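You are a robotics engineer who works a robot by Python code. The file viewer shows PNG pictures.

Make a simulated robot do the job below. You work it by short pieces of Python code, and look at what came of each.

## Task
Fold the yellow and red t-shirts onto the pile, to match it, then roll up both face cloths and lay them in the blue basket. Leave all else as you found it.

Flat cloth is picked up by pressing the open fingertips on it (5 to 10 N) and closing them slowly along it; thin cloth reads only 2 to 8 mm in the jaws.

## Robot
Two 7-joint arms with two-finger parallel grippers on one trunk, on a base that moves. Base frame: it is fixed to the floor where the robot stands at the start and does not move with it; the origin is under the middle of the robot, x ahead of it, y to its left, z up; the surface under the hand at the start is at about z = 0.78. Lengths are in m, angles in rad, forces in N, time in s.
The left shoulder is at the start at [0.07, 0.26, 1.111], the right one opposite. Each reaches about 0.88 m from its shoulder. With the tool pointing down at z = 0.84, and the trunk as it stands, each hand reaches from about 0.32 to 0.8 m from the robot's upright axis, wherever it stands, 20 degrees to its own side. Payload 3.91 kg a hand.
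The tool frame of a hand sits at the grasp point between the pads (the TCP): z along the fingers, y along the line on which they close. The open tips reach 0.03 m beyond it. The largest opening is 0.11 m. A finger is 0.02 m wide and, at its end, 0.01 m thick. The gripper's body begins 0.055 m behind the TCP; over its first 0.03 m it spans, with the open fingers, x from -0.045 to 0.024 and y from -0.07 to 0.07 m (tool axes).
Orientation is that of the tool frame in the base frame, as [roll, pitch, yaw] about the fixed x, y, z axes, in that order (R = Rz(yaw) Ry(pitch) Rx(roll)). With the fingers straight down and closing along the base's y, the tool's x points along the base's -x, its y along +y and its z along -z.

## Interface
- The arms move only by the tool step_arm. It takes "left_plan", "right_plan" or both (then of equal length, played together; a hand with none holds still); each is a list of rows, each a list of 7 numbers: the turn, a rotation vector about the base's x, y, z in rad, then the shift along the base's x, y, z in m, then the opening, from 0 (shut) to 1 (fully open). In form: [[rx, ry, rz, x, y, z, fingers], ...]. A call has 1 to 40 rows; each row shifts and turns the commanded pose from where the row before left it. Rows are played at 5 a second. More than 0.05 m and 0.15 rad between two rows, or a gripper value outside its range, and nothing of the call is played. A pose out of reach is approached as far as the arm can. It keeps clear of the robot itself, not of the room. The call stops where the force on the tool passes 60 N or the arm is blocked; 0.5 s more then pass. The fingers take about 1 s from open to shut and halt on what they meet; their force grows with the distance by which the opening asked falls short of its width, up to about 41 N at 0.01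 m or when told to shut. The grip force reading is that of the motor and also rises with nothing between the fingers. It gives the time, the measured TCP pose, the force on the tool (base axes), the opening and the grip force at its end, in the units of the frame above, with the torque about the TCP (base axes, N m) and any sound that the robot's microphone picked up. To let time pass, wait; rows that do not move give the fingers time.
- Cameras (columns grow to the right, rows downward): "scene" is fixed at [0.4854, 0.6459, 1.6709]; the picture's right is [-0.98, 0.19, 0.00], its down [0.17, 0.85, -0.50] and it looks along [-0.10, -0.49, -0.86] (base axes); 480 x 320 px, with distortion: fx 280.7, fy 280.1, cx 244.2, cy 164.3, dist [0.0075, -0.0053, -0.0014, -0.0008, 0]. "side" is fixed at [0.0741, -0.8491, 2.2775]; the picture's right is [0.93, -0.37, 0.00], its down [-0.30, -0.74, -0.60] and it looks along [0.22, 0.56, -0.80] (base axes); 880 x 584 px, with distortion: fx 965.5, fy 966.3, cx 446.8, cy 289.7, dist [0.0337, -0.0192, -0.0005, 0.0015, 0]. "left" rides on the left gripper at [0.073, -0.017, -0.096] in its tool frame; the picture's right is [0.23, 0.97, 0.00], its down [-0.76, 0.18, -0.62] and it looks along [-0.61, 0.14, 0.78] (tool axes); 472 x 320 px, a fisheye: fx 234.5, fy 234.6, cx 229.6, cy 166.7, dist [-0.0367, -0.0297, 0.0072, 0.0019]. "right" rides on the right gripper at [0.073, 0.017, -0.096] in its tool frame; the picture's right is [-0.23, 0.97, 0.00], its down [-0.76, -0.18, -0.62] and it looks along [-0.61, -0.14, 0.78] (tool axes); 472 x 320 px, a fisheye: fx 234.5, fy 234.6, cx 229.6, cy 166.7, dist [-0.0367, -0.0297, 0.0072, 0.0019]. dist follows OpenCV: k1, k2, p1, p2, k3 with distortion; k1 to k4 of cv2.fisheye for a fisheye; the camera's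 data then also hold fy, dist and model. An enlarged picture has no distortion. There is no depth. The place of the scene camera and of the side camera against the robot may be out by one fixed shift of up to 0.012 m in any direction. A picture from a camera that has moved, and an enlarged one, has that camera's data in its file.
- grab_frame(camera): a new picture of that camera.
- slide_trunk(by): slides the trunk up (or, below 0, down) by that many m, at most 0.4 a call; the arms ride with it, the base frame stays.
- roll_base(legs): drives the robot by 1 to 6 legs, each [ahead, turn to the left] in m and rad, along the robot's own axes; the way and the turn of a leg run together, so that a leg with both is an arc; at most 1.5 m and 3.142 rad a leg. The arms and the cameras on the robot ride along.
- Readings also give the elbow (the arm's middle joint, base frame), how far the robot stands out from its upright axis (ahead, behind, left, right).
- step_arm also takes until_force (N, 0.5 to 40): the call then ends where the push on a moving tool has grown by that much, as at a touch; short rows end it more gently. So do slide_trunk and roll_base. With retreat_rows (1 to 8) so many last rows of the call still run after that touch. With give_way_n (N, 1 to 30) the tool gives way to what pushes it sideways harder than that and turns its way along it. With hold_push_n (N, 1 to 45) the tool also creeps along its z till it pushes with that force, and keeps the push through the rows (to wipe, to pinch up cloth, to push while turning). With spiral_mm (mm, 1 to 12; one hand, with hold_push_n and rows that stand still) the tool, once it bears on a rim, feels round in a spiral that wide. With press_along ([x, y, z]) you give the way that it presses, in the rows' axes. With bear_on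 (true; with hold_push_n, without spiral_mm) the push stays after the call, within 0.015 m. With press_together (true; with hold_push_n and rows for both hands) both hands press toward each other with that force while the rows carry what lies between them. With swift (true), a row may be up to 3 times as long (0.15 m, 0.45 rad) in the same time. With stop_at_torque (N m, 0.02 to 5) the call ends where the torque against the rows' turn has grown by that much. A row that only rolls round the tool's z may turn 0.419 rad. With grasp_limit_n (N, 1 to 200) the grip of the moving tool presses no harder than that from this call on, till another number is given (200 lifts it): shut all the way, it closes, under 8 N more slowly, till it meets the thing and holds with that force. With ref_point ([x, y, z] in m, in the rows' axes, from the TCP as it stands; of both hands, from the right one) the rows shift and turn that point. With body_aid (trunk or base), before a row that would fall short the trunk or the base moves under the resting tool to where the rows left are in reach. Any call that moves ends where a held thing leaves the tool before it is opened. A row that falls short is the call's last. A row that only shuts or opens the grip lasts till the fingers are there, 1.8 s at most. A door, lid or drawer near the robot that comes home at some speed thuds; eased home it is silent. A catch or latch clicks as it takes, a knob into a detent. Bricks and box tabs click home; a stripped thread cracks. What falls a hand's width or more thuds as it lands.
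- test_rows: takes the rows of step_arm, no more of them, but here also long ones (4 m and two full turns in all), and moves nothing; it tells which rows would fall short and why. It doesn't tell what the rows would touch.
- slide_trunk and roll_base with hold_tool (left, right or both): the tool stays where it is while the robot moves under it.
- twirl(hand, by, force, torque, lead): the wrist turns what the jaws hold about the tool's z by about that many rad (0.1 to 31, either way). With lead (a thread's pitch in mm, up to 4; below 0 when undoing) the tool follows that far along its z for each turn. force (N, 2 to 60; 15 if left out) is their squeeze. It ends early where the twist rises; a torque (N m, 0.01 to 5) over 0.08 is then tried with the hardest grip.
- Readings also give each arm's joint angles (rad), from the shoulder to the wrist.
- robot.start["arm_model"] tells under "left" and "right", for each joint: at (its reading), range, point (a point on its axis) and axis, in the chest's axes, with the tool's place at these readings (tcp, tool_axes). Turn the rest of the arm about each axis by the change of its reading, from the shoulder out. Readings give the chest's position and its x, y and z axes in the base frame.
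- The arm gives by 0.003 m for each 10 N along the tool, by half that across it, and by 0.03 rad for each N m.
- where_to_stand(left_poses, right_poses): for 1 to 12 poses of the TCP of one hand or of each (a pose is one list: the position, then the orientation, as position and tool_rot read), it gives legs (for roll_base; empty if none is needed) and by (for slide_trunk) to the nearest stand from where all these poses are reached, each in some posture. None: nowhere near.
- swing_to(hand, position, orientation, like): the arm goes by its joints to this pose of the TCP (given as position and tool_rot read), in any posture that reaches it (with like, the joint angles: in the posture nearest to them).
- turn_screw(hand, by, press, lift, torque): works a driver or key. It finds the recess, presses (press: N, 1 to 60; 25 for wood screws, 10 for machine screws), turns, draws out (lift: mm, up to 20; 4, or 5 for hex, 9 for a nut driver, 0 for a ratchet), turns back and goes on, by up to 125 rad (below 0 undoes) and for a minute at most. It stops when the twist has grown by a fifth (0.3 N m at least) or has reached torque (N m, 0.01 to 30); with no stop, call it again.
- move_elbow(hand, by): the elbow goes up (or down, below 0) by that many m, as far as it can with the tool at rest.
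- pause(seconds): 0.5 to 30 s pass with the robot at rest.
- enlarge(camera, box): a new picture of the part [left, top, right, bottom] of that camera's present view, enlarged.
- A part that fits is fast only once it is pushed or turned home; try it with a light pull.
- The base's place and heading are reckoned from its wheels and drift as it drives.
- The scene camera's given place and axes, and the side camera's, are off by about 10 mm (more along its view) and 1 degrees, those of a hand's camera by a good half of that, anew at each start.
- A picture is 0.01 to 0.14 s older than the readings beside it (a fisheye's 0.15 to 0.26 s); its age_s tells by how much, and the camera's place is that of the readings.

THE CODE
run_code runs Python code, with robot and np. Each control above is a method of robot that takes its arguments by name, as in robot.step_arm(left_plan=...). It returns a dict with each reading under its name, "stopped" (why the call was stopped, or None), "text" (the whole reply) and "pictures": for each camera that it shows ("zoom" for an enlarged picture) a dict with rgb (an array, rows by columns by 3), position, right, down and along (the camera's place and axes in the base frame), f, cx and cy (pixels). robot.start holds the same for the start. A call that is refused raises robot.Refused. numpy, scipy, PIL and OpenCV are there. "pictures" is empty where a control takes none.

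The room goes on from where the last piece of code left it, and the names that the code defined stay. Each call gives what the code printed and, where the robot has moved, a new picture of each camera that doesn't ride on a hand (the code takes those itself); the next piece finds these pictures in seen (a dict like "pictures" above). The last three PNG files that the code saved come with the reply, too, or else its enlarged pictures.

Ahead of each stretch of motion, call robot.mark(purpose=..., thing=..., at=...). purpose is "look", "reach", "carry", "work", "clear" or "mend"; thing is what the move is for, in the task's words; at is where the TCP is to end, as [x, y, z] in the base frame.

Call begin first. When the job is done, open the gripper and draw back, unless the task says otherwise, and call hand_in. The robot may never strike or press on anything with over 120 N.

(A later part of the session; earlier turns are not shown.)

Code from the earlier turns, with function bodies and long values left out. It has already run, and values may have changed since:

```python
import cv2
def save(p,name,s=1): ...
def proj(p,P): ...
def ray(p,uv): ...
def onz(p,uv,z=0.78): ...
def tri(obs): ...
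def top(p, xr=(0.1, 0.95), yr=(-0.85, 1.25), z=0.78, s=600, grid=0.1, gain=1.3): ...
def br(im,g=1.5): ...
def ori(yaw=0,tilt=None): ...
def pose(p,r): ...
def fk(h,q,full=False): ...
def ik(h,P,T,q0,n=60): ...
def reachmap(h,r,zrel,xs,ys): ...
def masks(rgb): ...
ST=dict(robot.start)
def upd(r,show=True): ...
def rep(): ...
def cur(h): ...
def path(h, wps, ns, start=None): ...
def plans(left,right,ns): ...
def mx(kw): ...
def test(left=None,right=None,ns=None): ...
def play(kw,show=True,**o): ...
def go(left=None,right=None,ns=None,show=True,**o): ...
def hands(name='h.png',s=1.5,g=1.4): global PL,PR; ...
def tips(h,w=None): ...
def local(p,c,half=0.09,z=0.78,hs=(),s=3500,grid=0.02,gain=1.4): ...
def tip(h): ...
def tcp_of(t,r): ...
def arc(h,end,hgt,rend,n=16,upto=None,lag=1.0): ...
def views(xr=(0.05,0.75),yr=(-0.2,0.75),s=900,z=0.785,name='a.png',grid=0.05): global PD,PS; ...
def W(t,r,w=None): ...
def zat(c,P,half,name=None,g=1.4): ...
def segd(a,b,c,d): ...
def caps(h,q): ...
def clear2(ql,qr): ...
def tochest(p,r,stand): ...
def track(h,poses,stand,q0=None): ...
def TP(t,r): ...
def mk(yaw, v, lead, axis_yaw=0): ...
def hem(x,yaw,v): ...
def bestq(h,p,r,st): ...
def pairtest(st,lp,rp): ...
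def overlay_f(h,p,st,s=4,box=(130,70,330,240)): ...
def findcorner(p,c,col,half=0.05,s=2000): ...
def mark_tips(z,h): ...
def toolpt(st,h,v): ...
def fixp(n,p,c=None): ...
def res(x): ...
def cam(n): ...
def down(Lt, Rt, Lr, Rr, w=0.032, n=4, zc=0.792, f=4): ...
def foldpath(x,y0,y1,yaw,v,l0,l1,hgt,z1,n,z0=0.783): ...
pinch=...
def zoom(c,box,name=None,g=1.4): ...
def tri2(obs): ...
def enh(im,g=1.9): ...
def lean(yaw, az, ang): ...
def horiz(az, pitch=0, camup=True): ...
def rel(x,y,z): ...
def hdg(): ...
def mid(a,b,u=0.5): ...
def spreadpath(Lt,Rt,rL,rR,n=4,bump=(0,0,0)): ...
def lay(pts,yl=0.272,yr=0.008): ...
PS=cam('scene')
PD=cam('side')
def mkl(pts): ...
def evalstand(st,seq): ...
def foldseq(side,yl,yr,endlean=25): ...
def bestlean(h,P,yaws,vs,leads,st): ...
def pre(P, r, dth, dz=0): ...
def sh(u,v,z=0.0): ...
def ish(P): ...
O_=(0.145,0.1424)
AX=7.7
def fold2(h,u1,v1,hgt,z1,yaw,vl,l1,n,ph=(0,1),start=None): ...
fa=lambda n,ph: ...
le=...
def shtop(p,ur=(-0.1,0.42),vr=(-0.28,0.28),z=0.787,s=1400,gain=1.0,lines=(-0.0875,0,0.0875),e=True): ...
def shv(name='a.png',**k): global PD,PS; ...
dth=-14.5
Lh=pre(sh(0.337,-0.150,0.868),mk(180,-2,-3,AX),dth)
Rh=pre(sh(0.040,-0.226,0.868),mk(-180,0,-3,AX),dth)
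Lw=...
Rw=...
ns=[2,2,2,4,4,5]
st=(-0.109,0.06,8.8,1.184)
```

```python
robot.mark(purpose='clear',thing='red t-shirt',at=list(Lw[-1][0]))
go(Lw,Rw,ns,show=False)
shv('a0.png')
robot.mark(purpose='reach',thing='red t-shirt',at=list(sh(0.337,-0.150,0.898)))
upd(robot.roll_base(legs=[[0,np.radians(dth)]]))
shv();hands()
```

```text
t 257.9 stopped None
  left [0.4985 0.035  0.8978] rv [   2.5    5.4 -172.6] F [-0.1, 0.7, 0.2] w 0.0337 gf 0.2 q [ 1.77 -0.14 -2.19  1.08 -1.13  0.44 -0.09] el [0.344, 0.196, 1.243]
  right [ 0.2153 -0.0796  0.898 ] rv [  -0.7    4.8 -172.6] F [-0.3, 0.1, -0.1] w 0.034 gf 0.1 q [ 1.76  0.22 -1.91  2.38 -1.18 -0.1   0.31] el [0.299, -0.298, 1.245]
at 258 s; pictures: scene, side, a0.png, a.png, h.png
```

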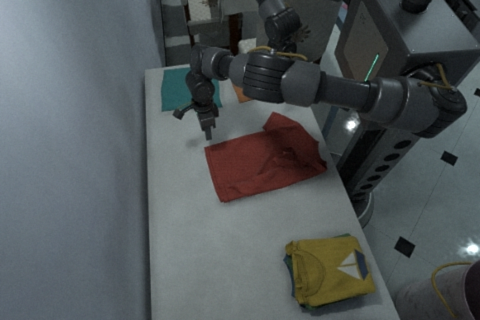

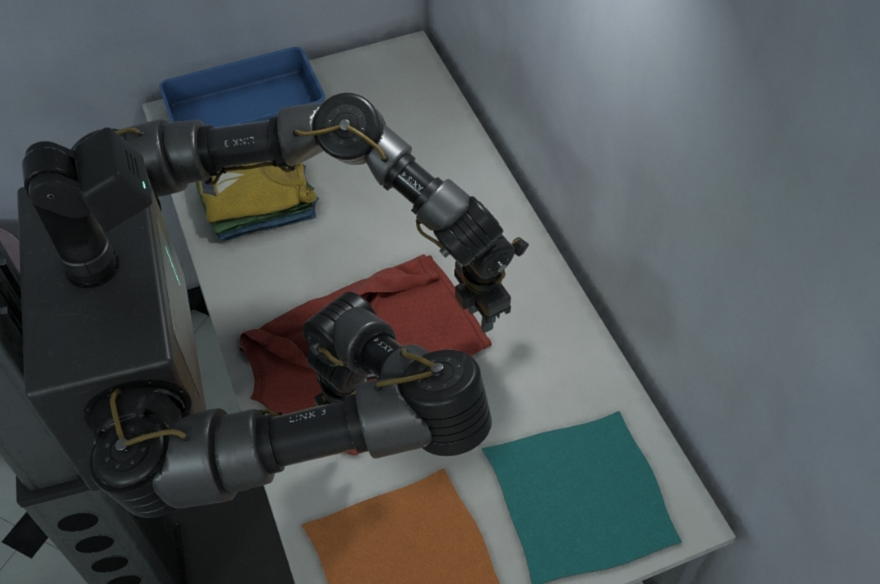

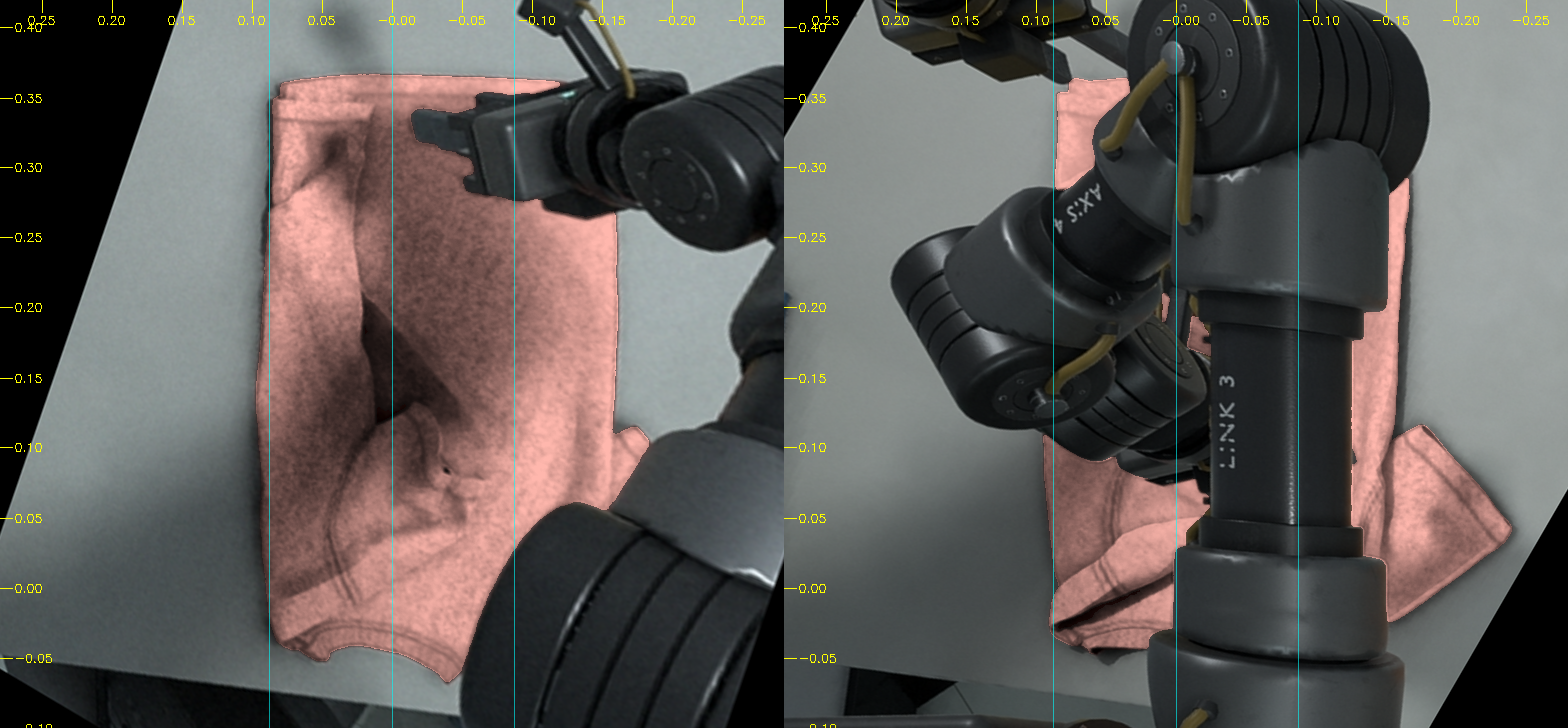

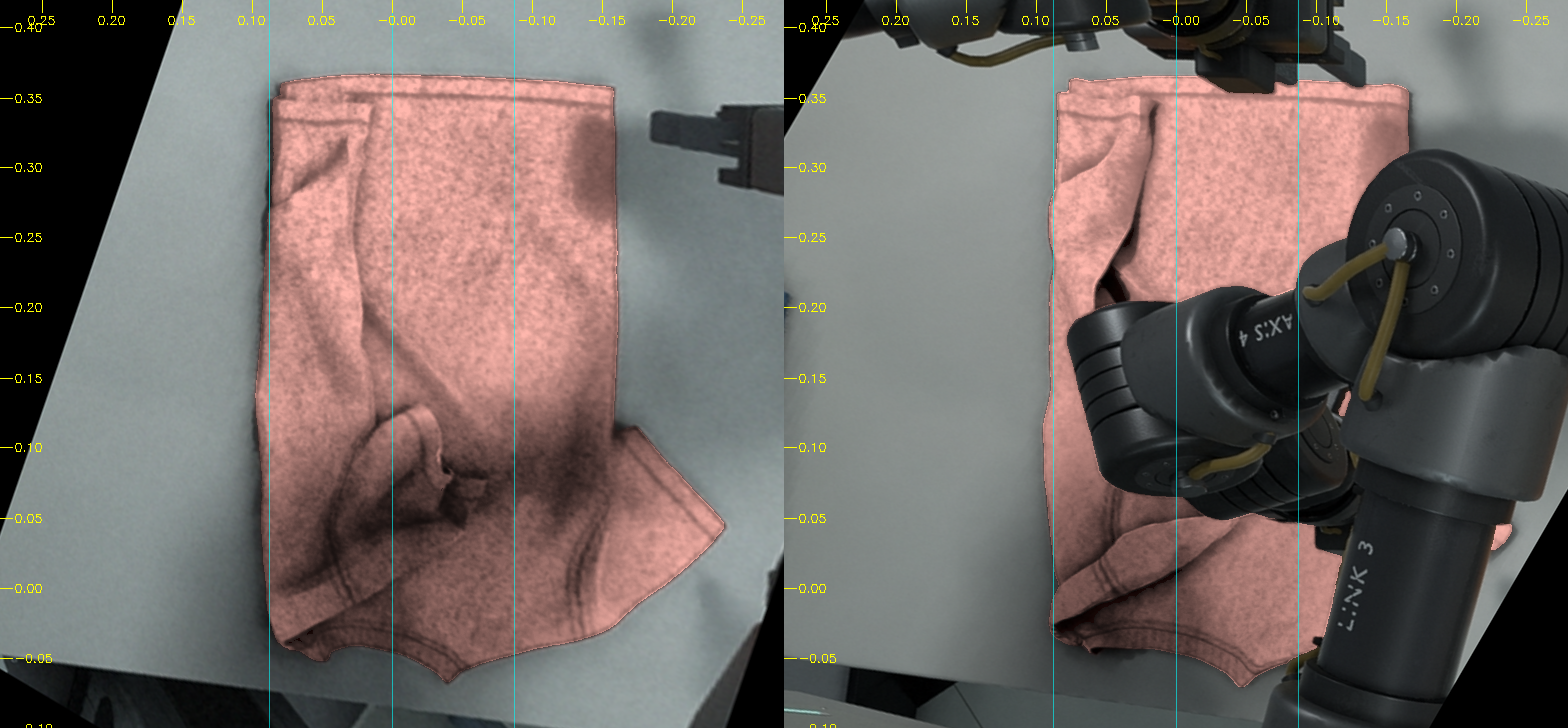

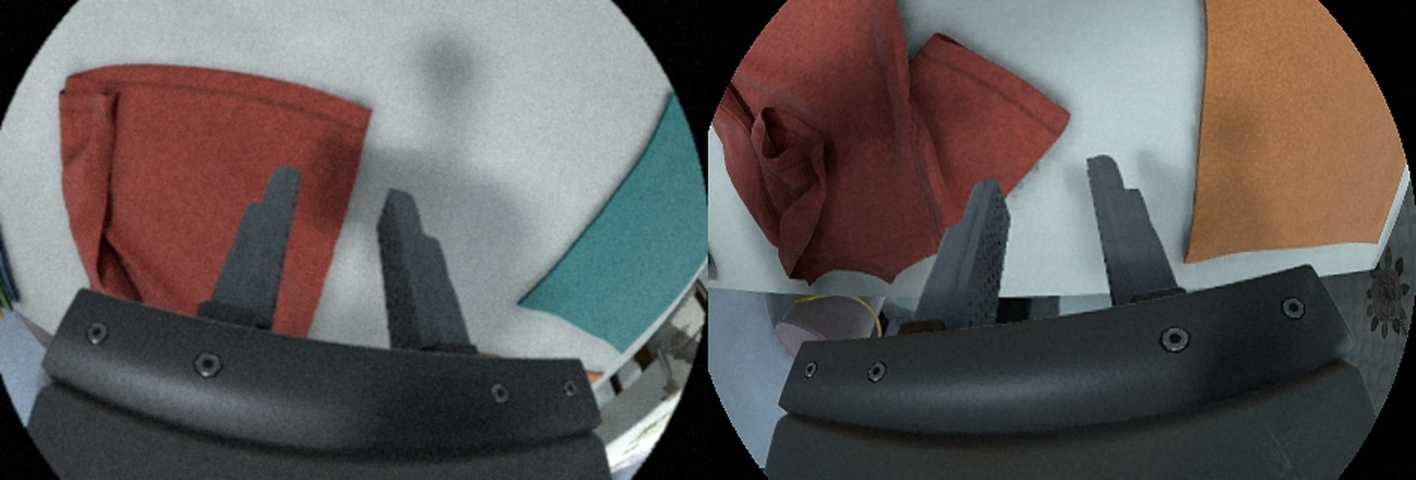

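```python
a=np.hstack([enh(local(PL,(0.49,0.05),0.08,0.785,['left'],s=3500,gain=1.0)),enh(local(PR,(0.21,-0.05),0.08,0.785,['right'],s=3500,gain=1.0))])
save(a,'l.png');print(tip('left'),tip('right'))
```

```text
[0.49924995 0.03692718 0.86787136] [ 0.21493704 -0.0779662   0.86804672]
at 258 s; pictures: l.png
```

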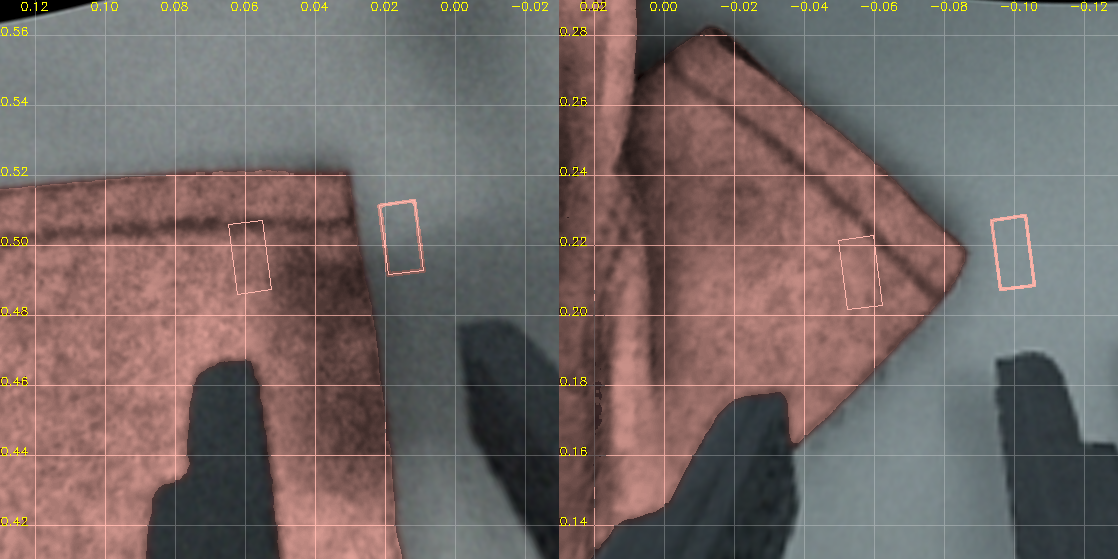

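```python
robot.mark(purpose='reach',thing='red t-shirt',at=[0.502,0.040,0.812])
ok=down((0.502,0.040),(0.2135,-0.0715),mk(180,-2,-3,AX),mk(-180,0,-3,AX),w=0.034,n=4,zc=0.795)
if ok:
    robot.mark(purpose='work',thing='red t-shirt',at=[0.503,0.032,0.812])
    d=[np.sin(np.radians(AX)),-np.cos(np.radians(AX)),0]
    pinch({'left':d,'right':d},n=7,pre=3,post=2,keep=0.55)
    hands();shv()
    print(ish(tip('left')),ish(tip('right')))
```

```text
{'left_plan': (np.float64(0.0182), np.float64(0.002), 4), 'right_plan': (np.float64(0.0183), np.float64(0.002), 4)}
every row is in reach
STOP: stopped in row 5 (left hand): the force on the tool changed by as much as was asked; the commanded pose now lies on the row's line, as far along as the tool got
t 263.4 stopped None
  left [0.5024 0.031  0.8124] rv [   2.9    4.9 -172.1] F [0.4, 2.2, 7.0] w 0.0025 gf 36.9 q [ 1.58 -0.19 -2.22  0.89 -1.09  0.35 -0.16] el [0.343, 0.179, 1.17]
  right [ 0.2145 -0.0795  0.8121] rv [ 1.000e-01  4.400e+00 -1.719e+02] F [0.0, 1.5, 7.0] w 0.0027 gf 38.0 q [ 1.54  0.2  -2.03  2.24 -1.17 -0.32  0.17] el [0.303, -0.294, 1.161]
["left joints allow a turn about the tool's z of: [3.142, -3.491]", "right joints allow a turn about the tool's z of: [2.793, -3.142]"]
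[ 0.3404 -0.1566] [ 0.0393 -0.2277]
at 263 s; pictures: scene, side, h.png, a.png
```

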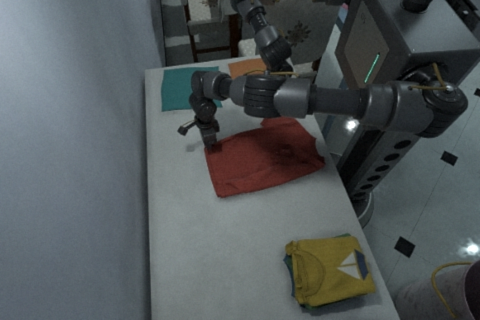

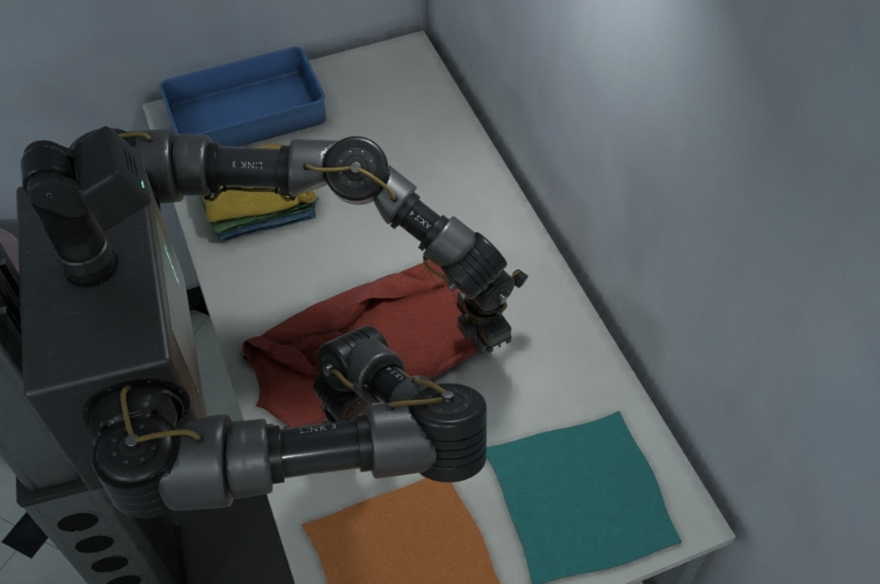

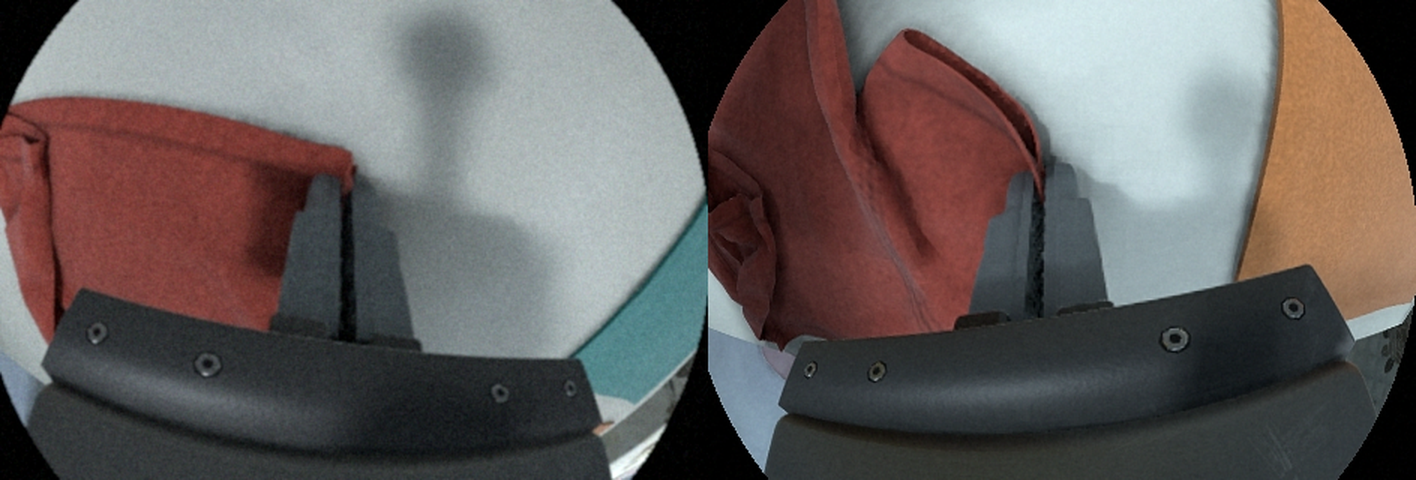

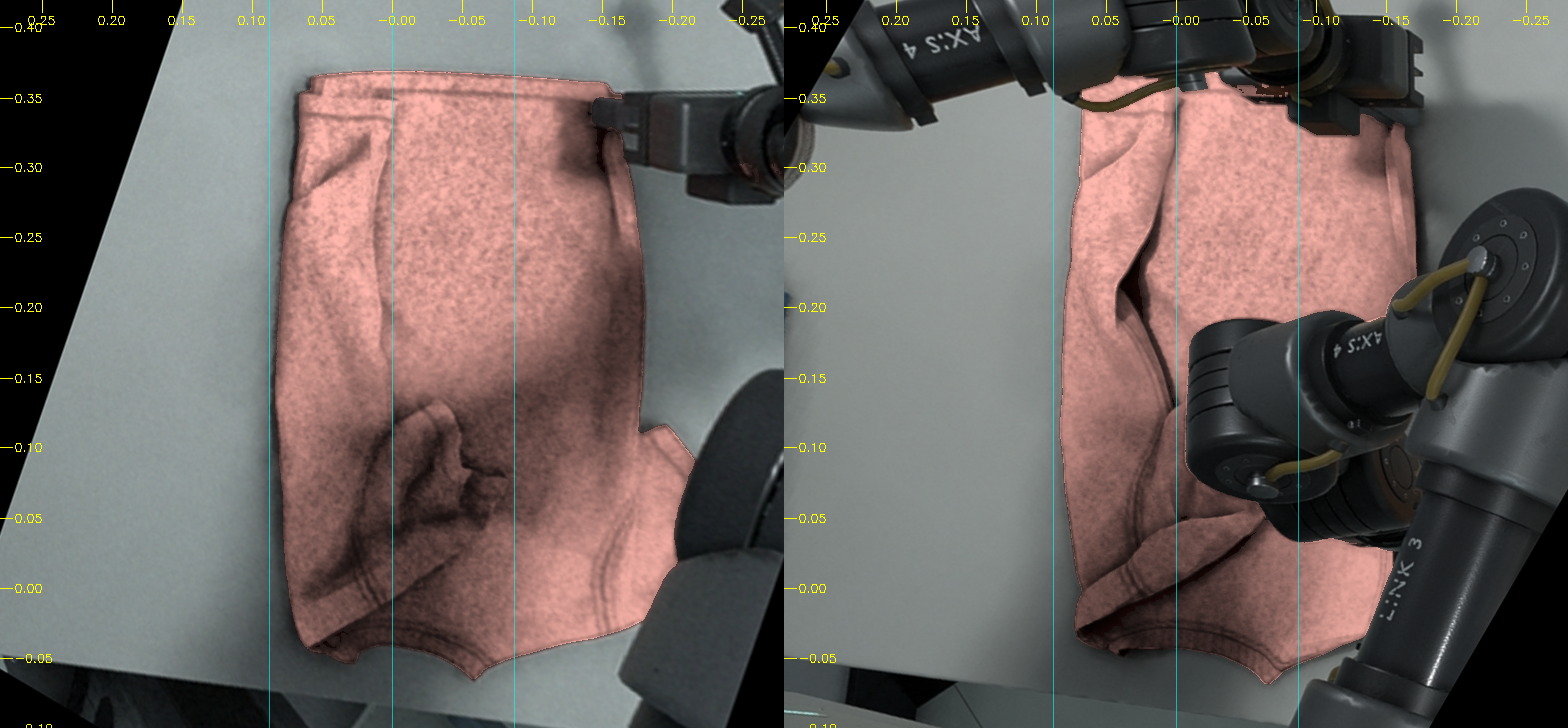

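```python
O_=tuple(sh(0,-0.017)[:2])
SL=(tip('left'),cur('left')[1]);SR=(tip('right'),cur('right')[1])
fa=lambda n,ph,le=14:(fold2('left',0.340,-0.044,0.032,0.802,180,0,30,n,ph,SL),fold2('right',0.045,0.045,0.088,0.812,-180,0,le,n,ph,SR))
La,Ra=fa(7,(0,0.5));Lb,Rb=fa(7,(0.5,1))
bx,by,_=ST['robot x, y, heading']
for hd in(8,12,16,20):
    st=(bx,by,hd,1.184);print(hd,evalstand(st,[(La[-1][:2],Ra[-1][:2]),(Lb[3][:2],Rb[3][:2]),(Lb[-1][:2],Rb[-1][:2])]).tolist())
r=test(La,Ra,[1]*7)
```

```text
8 [[0.0, 0.0, 0.11], [0.0, 0.003, 0.048], [0.0, 0.03, 0.062]]
12 [[0.0, 0.0, 0.093], [0.0, 0.0, 0.037], [0.0, 0.013, 0.037]]
16 [[0.007, 0.0, 0.084], [0.0, 0.0, 0.021], [0.0, 0.0, 0.022]]
20 [[0.046, 0.003, 0.092], [0.0, 0.0, -0.007], [0.0, 0.0, 0.007]]
{'left_plan': (np.float64(0.0143), np.float64(0.041), 7), 'right_plan': (np.float64(0.0353), np.float64(0.021), 7)}
every row is in reach
at 263 s; pictures: scene, side
```

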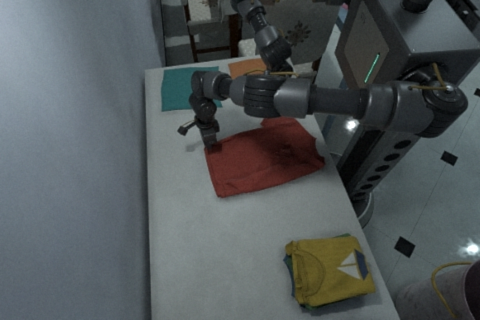

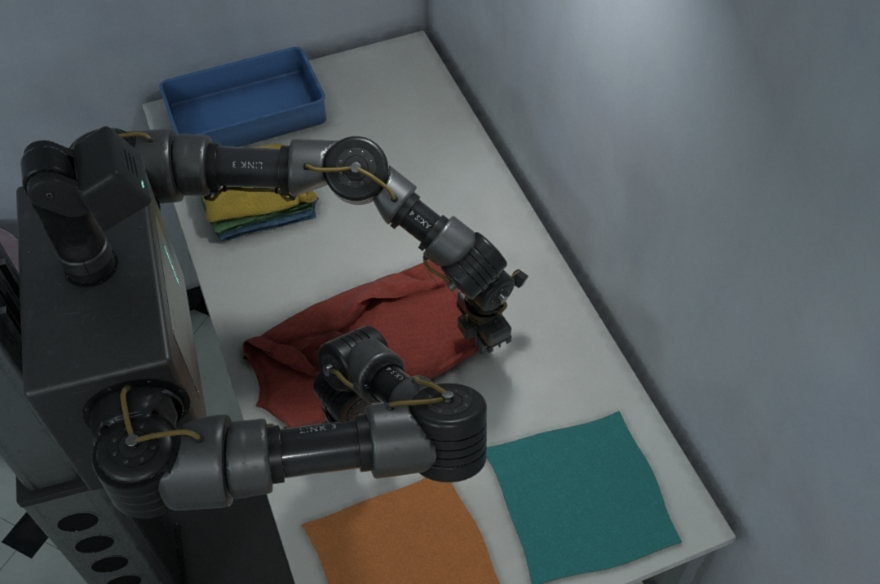

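```python
robot.mark(purpose='work',thing='red t-shirt',at=list(Rb[-1][0]))
go(La,Ra,[1]*7,show=False)
upd(robot.roll_base(legs=[[0,np.radians(13.5)-ST['robot x, y, heading'][2]]],hold_tool='both'))
print(ST['robot x, y, heading'],ish(tip('left')),ish(tip('right')))
for le in(14,10,6):
    Lb,Rb=fa(6,(0.5,0.93),le)
    r=test(Lb,Rb,[1]*6)
    if 'every row' in r['text']:
        go(Lb,Rb,[1]*6);break
print(le,ish(tip('left')),ish(tip('right')))
shv();hands()
```

```text
t 269.2 stopped None
  left [0.4954 0.0873 0.8496] rv [   2.6  -19.5 -170.8] F [-0.5, 0.6, 0.3] w 0.0025 gf 37.0 q [ 1.58 -0.36 -2.15  0.73 -0.92  0.52 -0.38] el [0.269, 0.257, 1.174]
  right [0.2008 0.0511 0.9117] rv [   0.3   -8.2 -171.9] F [0.5, 0.0, -0.4] w 0.0027 gf 38.1 q [ 1.83 -0.02 -1.9   2.41 -1.22  0.01  0.91] el [0.369, -0.052, 1.273]
[-0.1089, 0.0643, 0.246] [ 0.3403 -0.0913] [ 0.043  -0.0838]
{'left_plan': (np.float64(0.0145), np.float64(0.048), 6), 'right_plan': (np.float64(0.0359), np.float64(0.024), 6)}
every row is in reach
t 271.1 stopped None
  left [0.4882 0.1412 0.833 ] rv [   2.7  -41.2 -167.6] F [-0.7, 0.1, 0.3] w 0.0025 gf 37.0 q [ 1.51 -0.03 -1.99  1.02 -0.75  0.41 -0.46] el [0.271, 0.378, 1.153]
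  right [0.1851 0.1811 0.8539] rv [   1.3  -18.8 -171.1] F [0.9, -1.2, 0.3] w 0.0027 gf 37.6 q [ 1.71 -0.4  -1.98  1.82 -1.25  0.16  0.72] el [0.305, 0.072, 1.223]
["left joints allow a turn about the tool's z of: [2.967, -4.538]", "right joints allow a turn about the tool's z of: [2.269, -3.665]"]
14 [ 0.3399 -0.0441] [0.0449 0.0435]
at 272 s; pictures: scene, side, a.png, h.png
```

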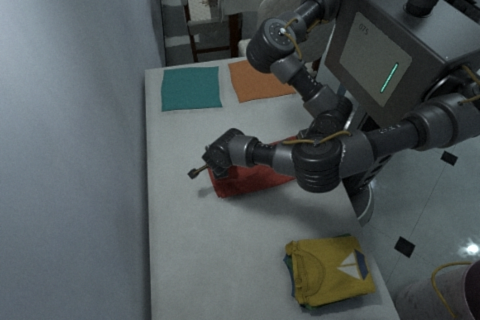

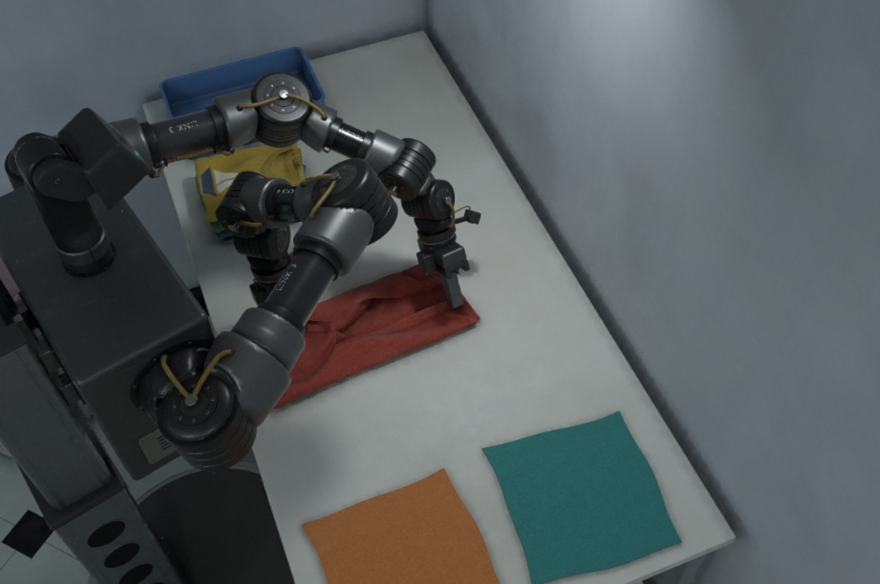

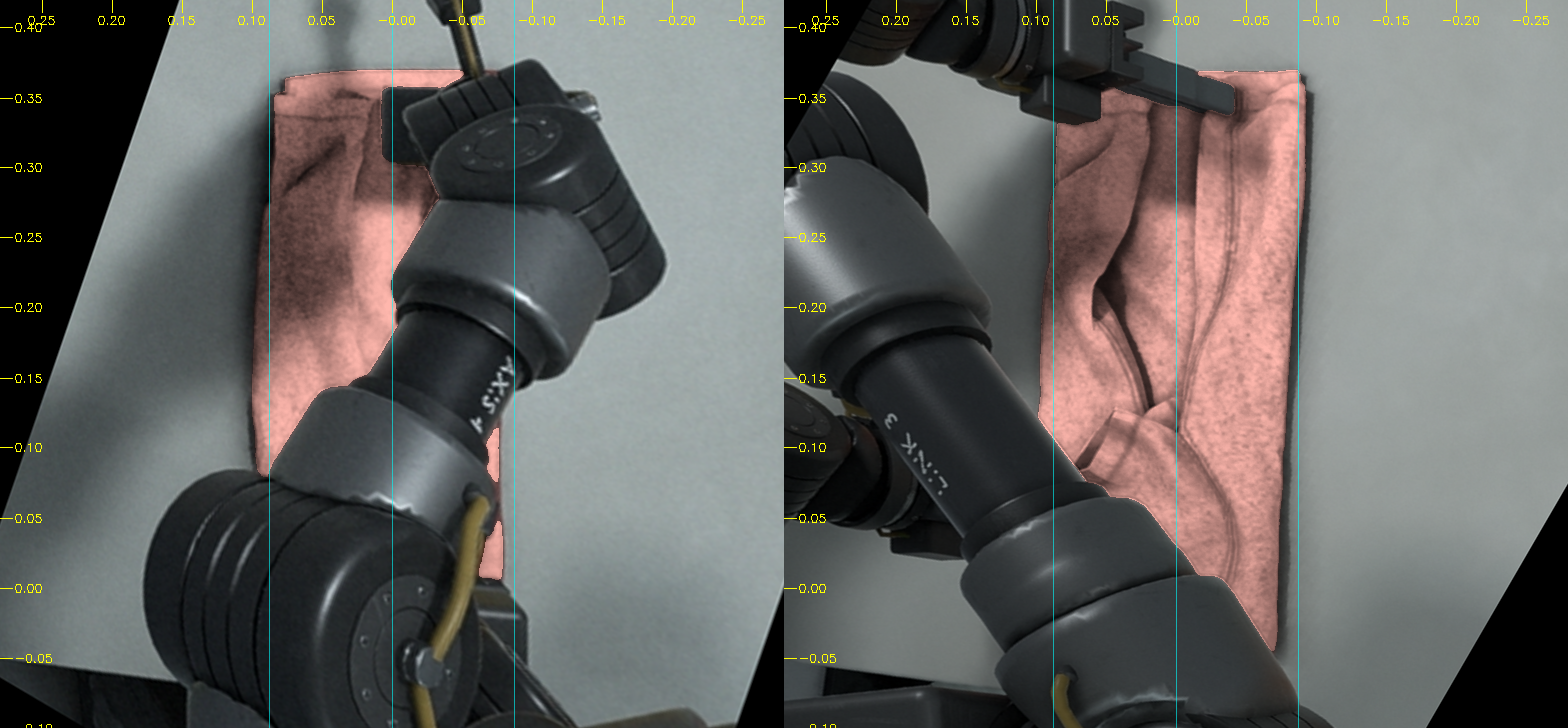

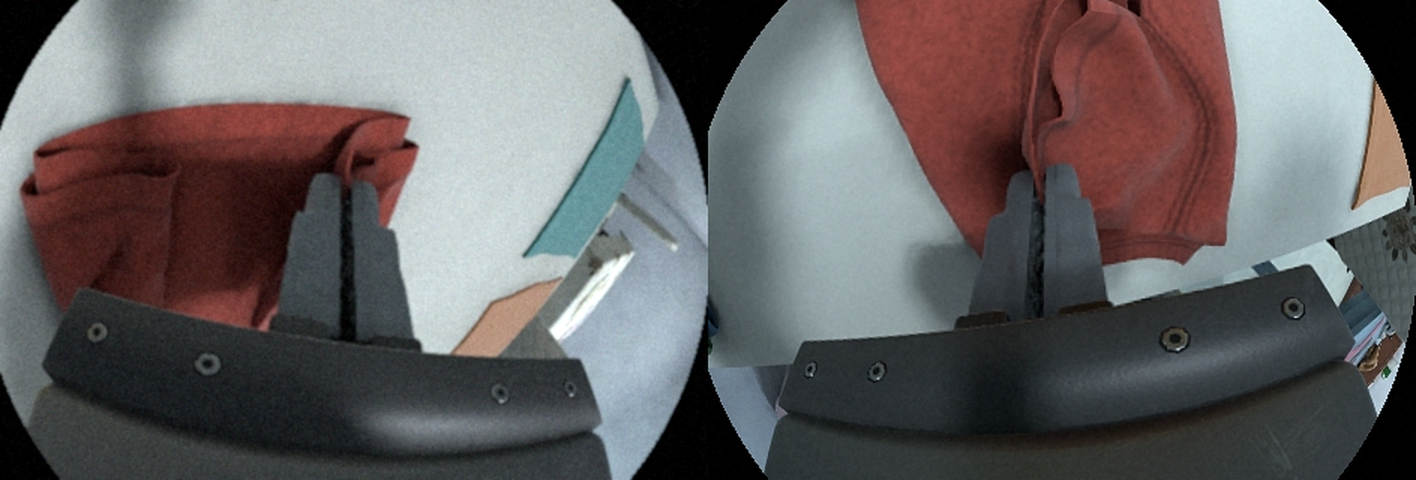

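```python
def hf(u,z,v,vl=0.066,vr=-0.058,Vl=10,Vr=-10,yr=-270):
    return TP(sh(u,vl,z),mk(270,v,Vl,AX)),TP(sh(u,vr,z),mk(yr,v,Vr,AX))
seq=[hf(-0.03,0.783,-7),hf(0.02,0.91,0),hf(0.157,0.97,8),hf(0.29,0.92,18),hf(0.34,0.81,25)]
for back in(0.0,0.05,0.1,0.15):
  for cz in(1.184,1.11):
    st=(-0.109-back*np.cos(.246),0.064-back*np.sin(.246),14,cz)
    print(back,cz,evalstand(st,seq).tolist())
```

```text
0.0 1.184 [[0.008, 0.014, 0.025], [0.005, 0.02, 0.056], [0.0, 0.0, 0.07], [0.0, 0.0, 0.063], [0.051, 0.003, 0.029]]
0.0 1.11 [[0.044, 0.048, -0.004], [0.01, 0.025, 0.05], [0.0, 0.0, 0.07], [0.0, 0.0, 0.048], [0.042, 0.0, 0.014]]
0.05 1.184 [[0.0, 0.0, 0.054], [0.0, 0.0, 0.073], [0.0, 0.0, 0.07], [0.006, 0.0, 0.035], [0.082, 0.051, 0.054]]
0.05 1.11 [[0.013, 0.019, 0.049], [0.0, 0.0, 0.073], [0.0, 0.0, 0.07], [0.013, 0.0, 0.021], [0.077, 0.04, 0.032]]
0.1 1.184 [[0.0, 0.0, 0.07], [0.0, 0.0, 0.073], [0.0, 0.0, 0.07], [0.053, 0.015, 0.039], [0.13, 0.089, 0.06]]
0.1 1.11 [[0.0, 0.0, 0.07], [0.0, 0.0, 0.073], [0.0, 0.0, 0.07], [0.055, 0.02, 0.023], [0.12, 0.085, 0.048]]
0.15 1.184 [[0.0, 0.0, 0.07], [0.0, 0.0, 0.073], [0.0, 0.0, 0.07], [0.089, 0.067, 0.047], [0.181, 0.137, 0.053]]
0.15 1.11 [[0.0, 0.0, 0.07], [0.0, 0.0, 0.073], [0.0, 0.0, 0.07], [0.088, 0.059, 0.047], [0.157, 0.125, 0.06]]
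at 272 s; pictures: none, as the robot has not moved
```

```python
back=0.06;hv=np.array([np.cos(.246),np.sin(.246),0])*back
Lh=(sh(-0.025,0.070,0.868)+hv,mk(270,-7,10,AX));Rh=(sh(-0.025,-0.058,0.868)+hv,mk(-270,-7,-10,AX))
Lw=[W(sh(0.340,-0.043,0.801),mk(180,0,30,AX)),W(sh(0.340,-0.030,0.802),mk(180,0,30,AX),0.02),W(sh(0.340,0.0,0.826),mk(180,0,26,AX),0.028),W(sh(0.31,0.06,0.87),mk(205,-3,18,AX),0.036),W(sh(0.19,0.09,0.885),mk(240,-5,13,AX),0.04),W(Lh[0],Lh[1],0.04)]
Rw=[W(sh(0.045,0.042,0.812),mk(-180,0,13,AX)),W(sh(0.045,0.052,0.812),mk(-180,0,10,AX),0.02),W(sh(0.047,0.062,0.838),mk(-180,0,5,AX),0.028),W(sh(0.05,0.0,0.88),mk(-205,-3,-2,AX),0.036),W(sh(0.045,-0.045,0.88),mk(-240,-5,-7,AX),0.04),W(Rh[0],Rh[1],0.04)]
ns=[2,2,2,4,5,5]
r=test(Lw,Rw,ns)
if 'every row' in r['text']:
    robot.mark(purpose='clear',thing='red t-shirt',at=list(Lw[-1][0]))
    go(Lw,Rw,ns,show=False)
    robot.mark(purpose='reach',thing='red t-shirt',at=list(tcp_of(Lh[0]-hv,Lh[1])))
    upd(robot.roll_base(legs=[[-back,0]]))
    shv();hands()
```

```text
{'left_plan': (np.float64(0.0354), np.float64(0.122), 20), 'right_plan': (np.float64(0.0243), np.float64(0.125), 20)}
every row is in reach
t 279.9 stopped None
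  left [0.1119 0.1964 0.8959] rv [ -1.4 -12.8 -81.4] F [-0.4, 0.7, 0.2] w 0.0387 gf 0.0 q [ 2.18 -0.24 -2.56  2.51 -0.27 -0.48  2.07] el [0.168, 0.286, 1.373]
  right [0.1301 0.0607 0.8989] rv [  3.3 -12.8  99.2] F [0.5, 0.2, 0.0] w 0.0394 gf 0.1 q [ 2.19 -0.33 -2.42  2.51 -0.41 -0.48  2.45] el [0.22, 0.019, 1.372]
at 280 s; pictures: scene, side, a.png, h.png
```

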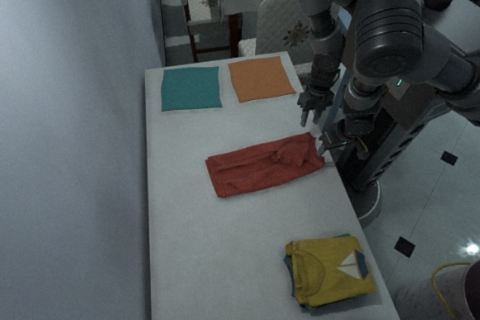

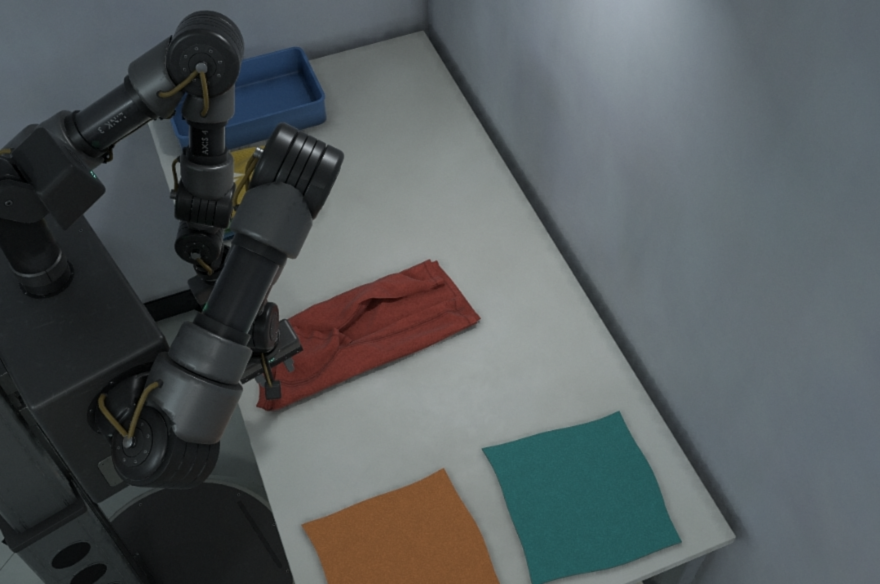

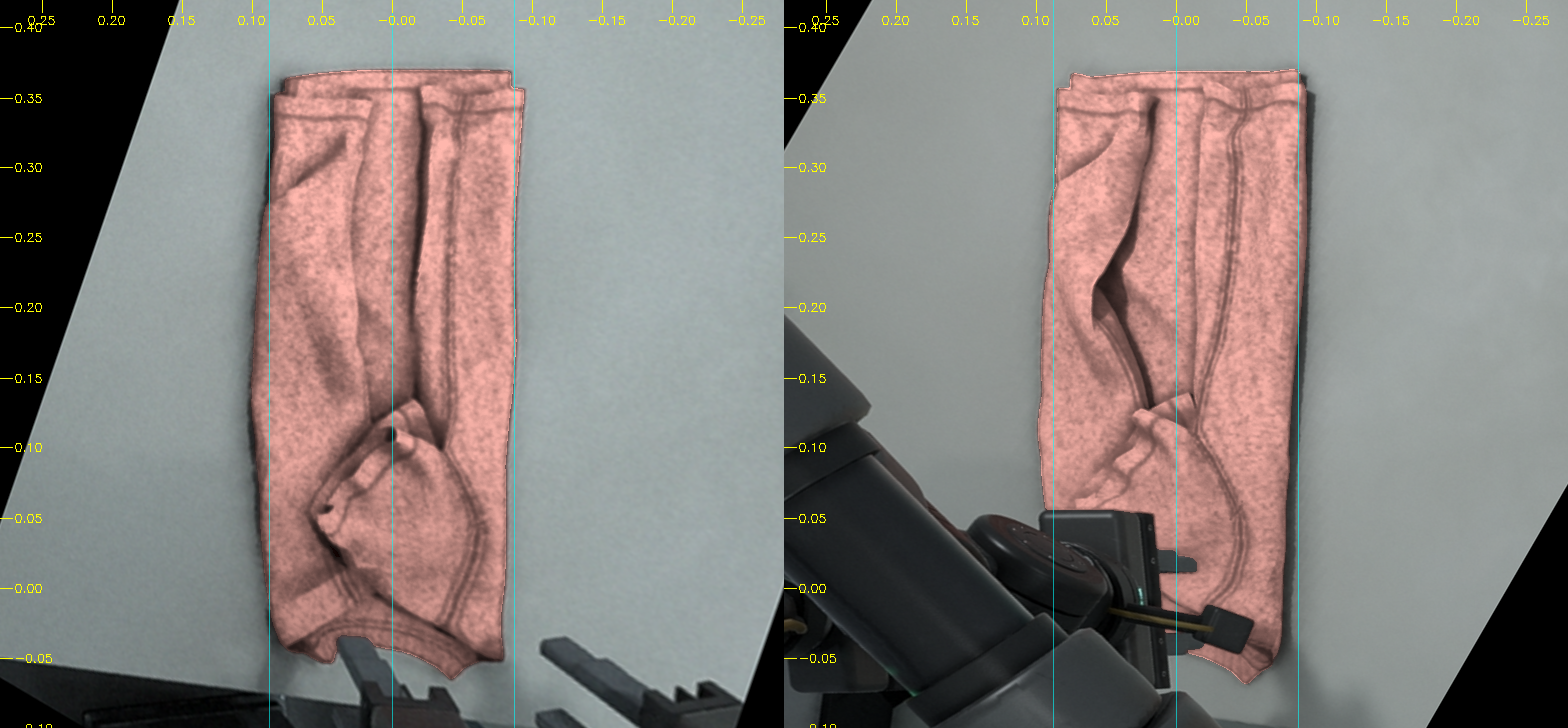

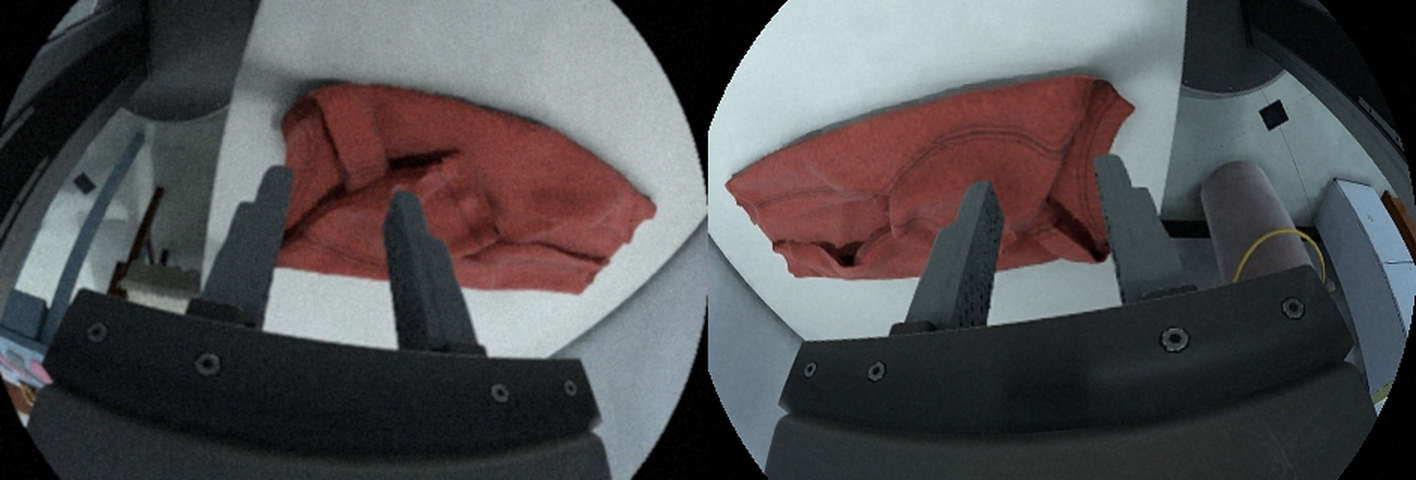

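```python
def shtips(im,hs,ur,vr,s):
    for h in hs:
        for t in tips(h):
            q=np.array([ish(p) for p in t]);uv=np.c_[(vr[1]-q[:,1])*s,(ur[1]-q[:,0])*s].astype(np.int32);cv2.polylines(im,[uv],True,(0,0,255),1)
    return im
k=dict(ur=(-0.10,0.08),vr=(-0.12,0.12),s=3000,z=0.788)
save(np.hstack([shtips(shtop(p,**k),['left','right'],k['ur'],k['vr'],3000) for p in(PL,PR)]),'l.png')
print(ish(tip('left')),ish(tip('right')),ST['robot x, y, heading'])
r=test([W(sh(-0.033,0.066,0.78),mk(270,-7,10,AX))],[W(sh(-0.036,-0.064,0.78),mk(-270,-7,-10,AX))],[6])
```

```text
[-0.022   0.0699] [-0.0224 -0.0569] [-0.1672, 0.0471, 0.245]
{'left_plan': (np.float64(0.0146), np.float64(0.001), 6), 'right_plan': (np.float64(0.0152), np.float64(0.007), 6)}
every row is in reach
at 280 s; pictures: scene, side, l.png
```

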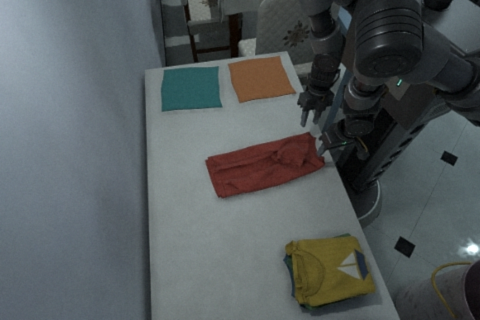

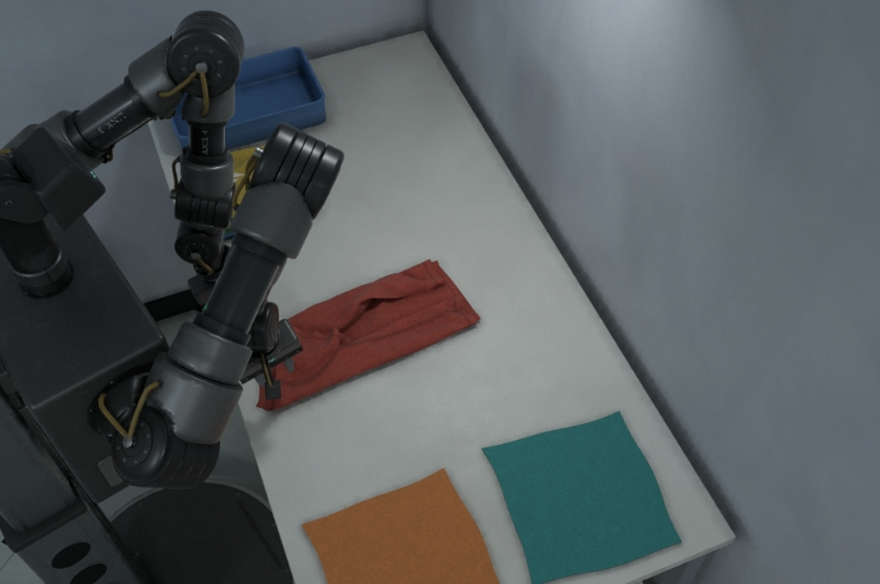

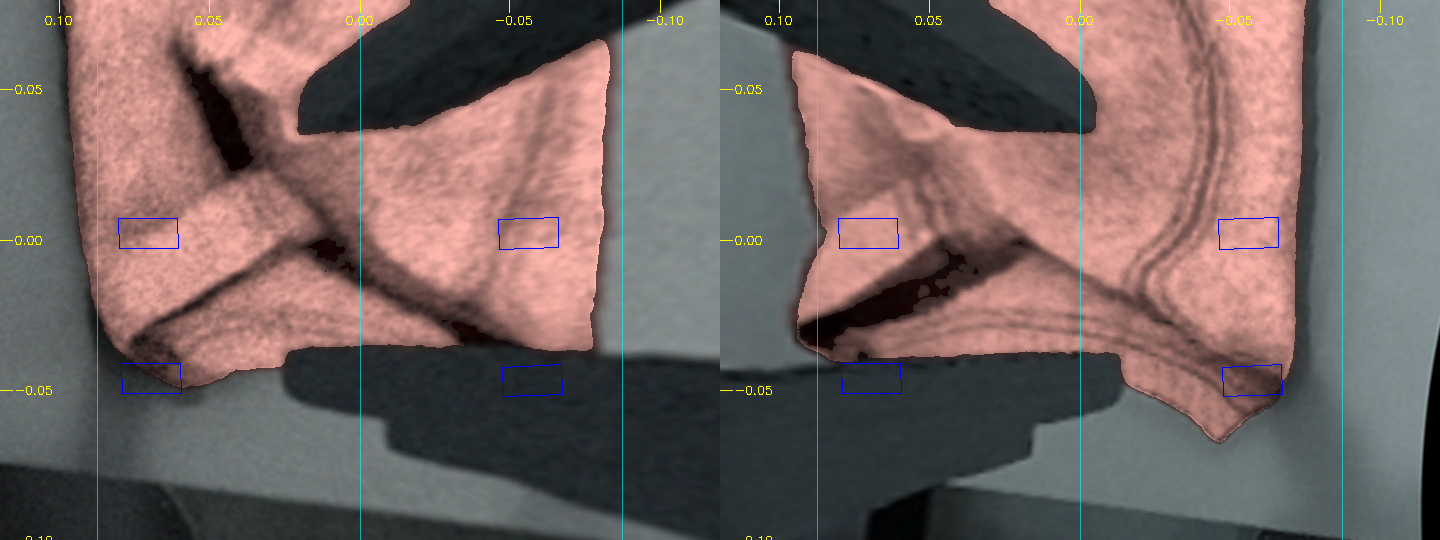

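```python
robot.mark(purpose='reach',thing='red t-shirt',at=list(sh(-0.033,0.067,0.813)))
ok=down(sh(-0.034,0.067),sh(-0.046,-0.062),mk(270,-8,7,AX),mk(-270,-8,-7,AX),w=0.04,n=5,zc=0.797)
if ok:
    robot.mark(purpose='work',thing='red t-shirt',at=list(sh(-0.04,0.067,0.813)))
    d=[-np.cos(np.radians(AX)),-np.sin(np.radians(AX)),0]
    pinch({'left':d,'right':d},n=7,pre=3,post=2,keep=0.3)
    hands();shv()
    print(ish(tip('left')),ish(tip('right')))
```

```text
{'left_plan': (np.float64(0.0141), np.float64(0.01), 5), 'right_plan': (np.float64(0.0153), np.float64(0.013), 5)}
every row is in reach
STOP: stopped in row 5 (right hand): the force on the tool changed by as much as was asked; the commanded pose now lies on the row's line, as far along as the tool got
t 296.0 stopped None
  left [0.0939 0.1896 0.8136] rv [  1.6 -12.1 -81.5] F [1.3, 0.4, 7.2] w 0.0079 gf 7.1 q [ 1.73 -0.17 -2.39  2.42 -0.8  -0.66  2.22] el [0.216, 0.3201, 1.224]
  right [0.1003 0.0524 0.8131] rv [  0.2 -12.3  96.9] F [1.0, 0.3, 6.9] w 0.0049 gf 4.0 q [ 1.71 -0.35 -2.34  2.43 -0.96 -0.65  2.71] el [0.264, 0.039, 1.216]
["left joints allow a turn about the tool's z of: [5.236, -0.698]", "right joints allow a turn about the tool's z of: [0.175, -5.76]"]
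[-0.0399  0.0668] [-0.0521 -0.0624]
at 296 s; pictures: scene, side, h.png, a.png
```

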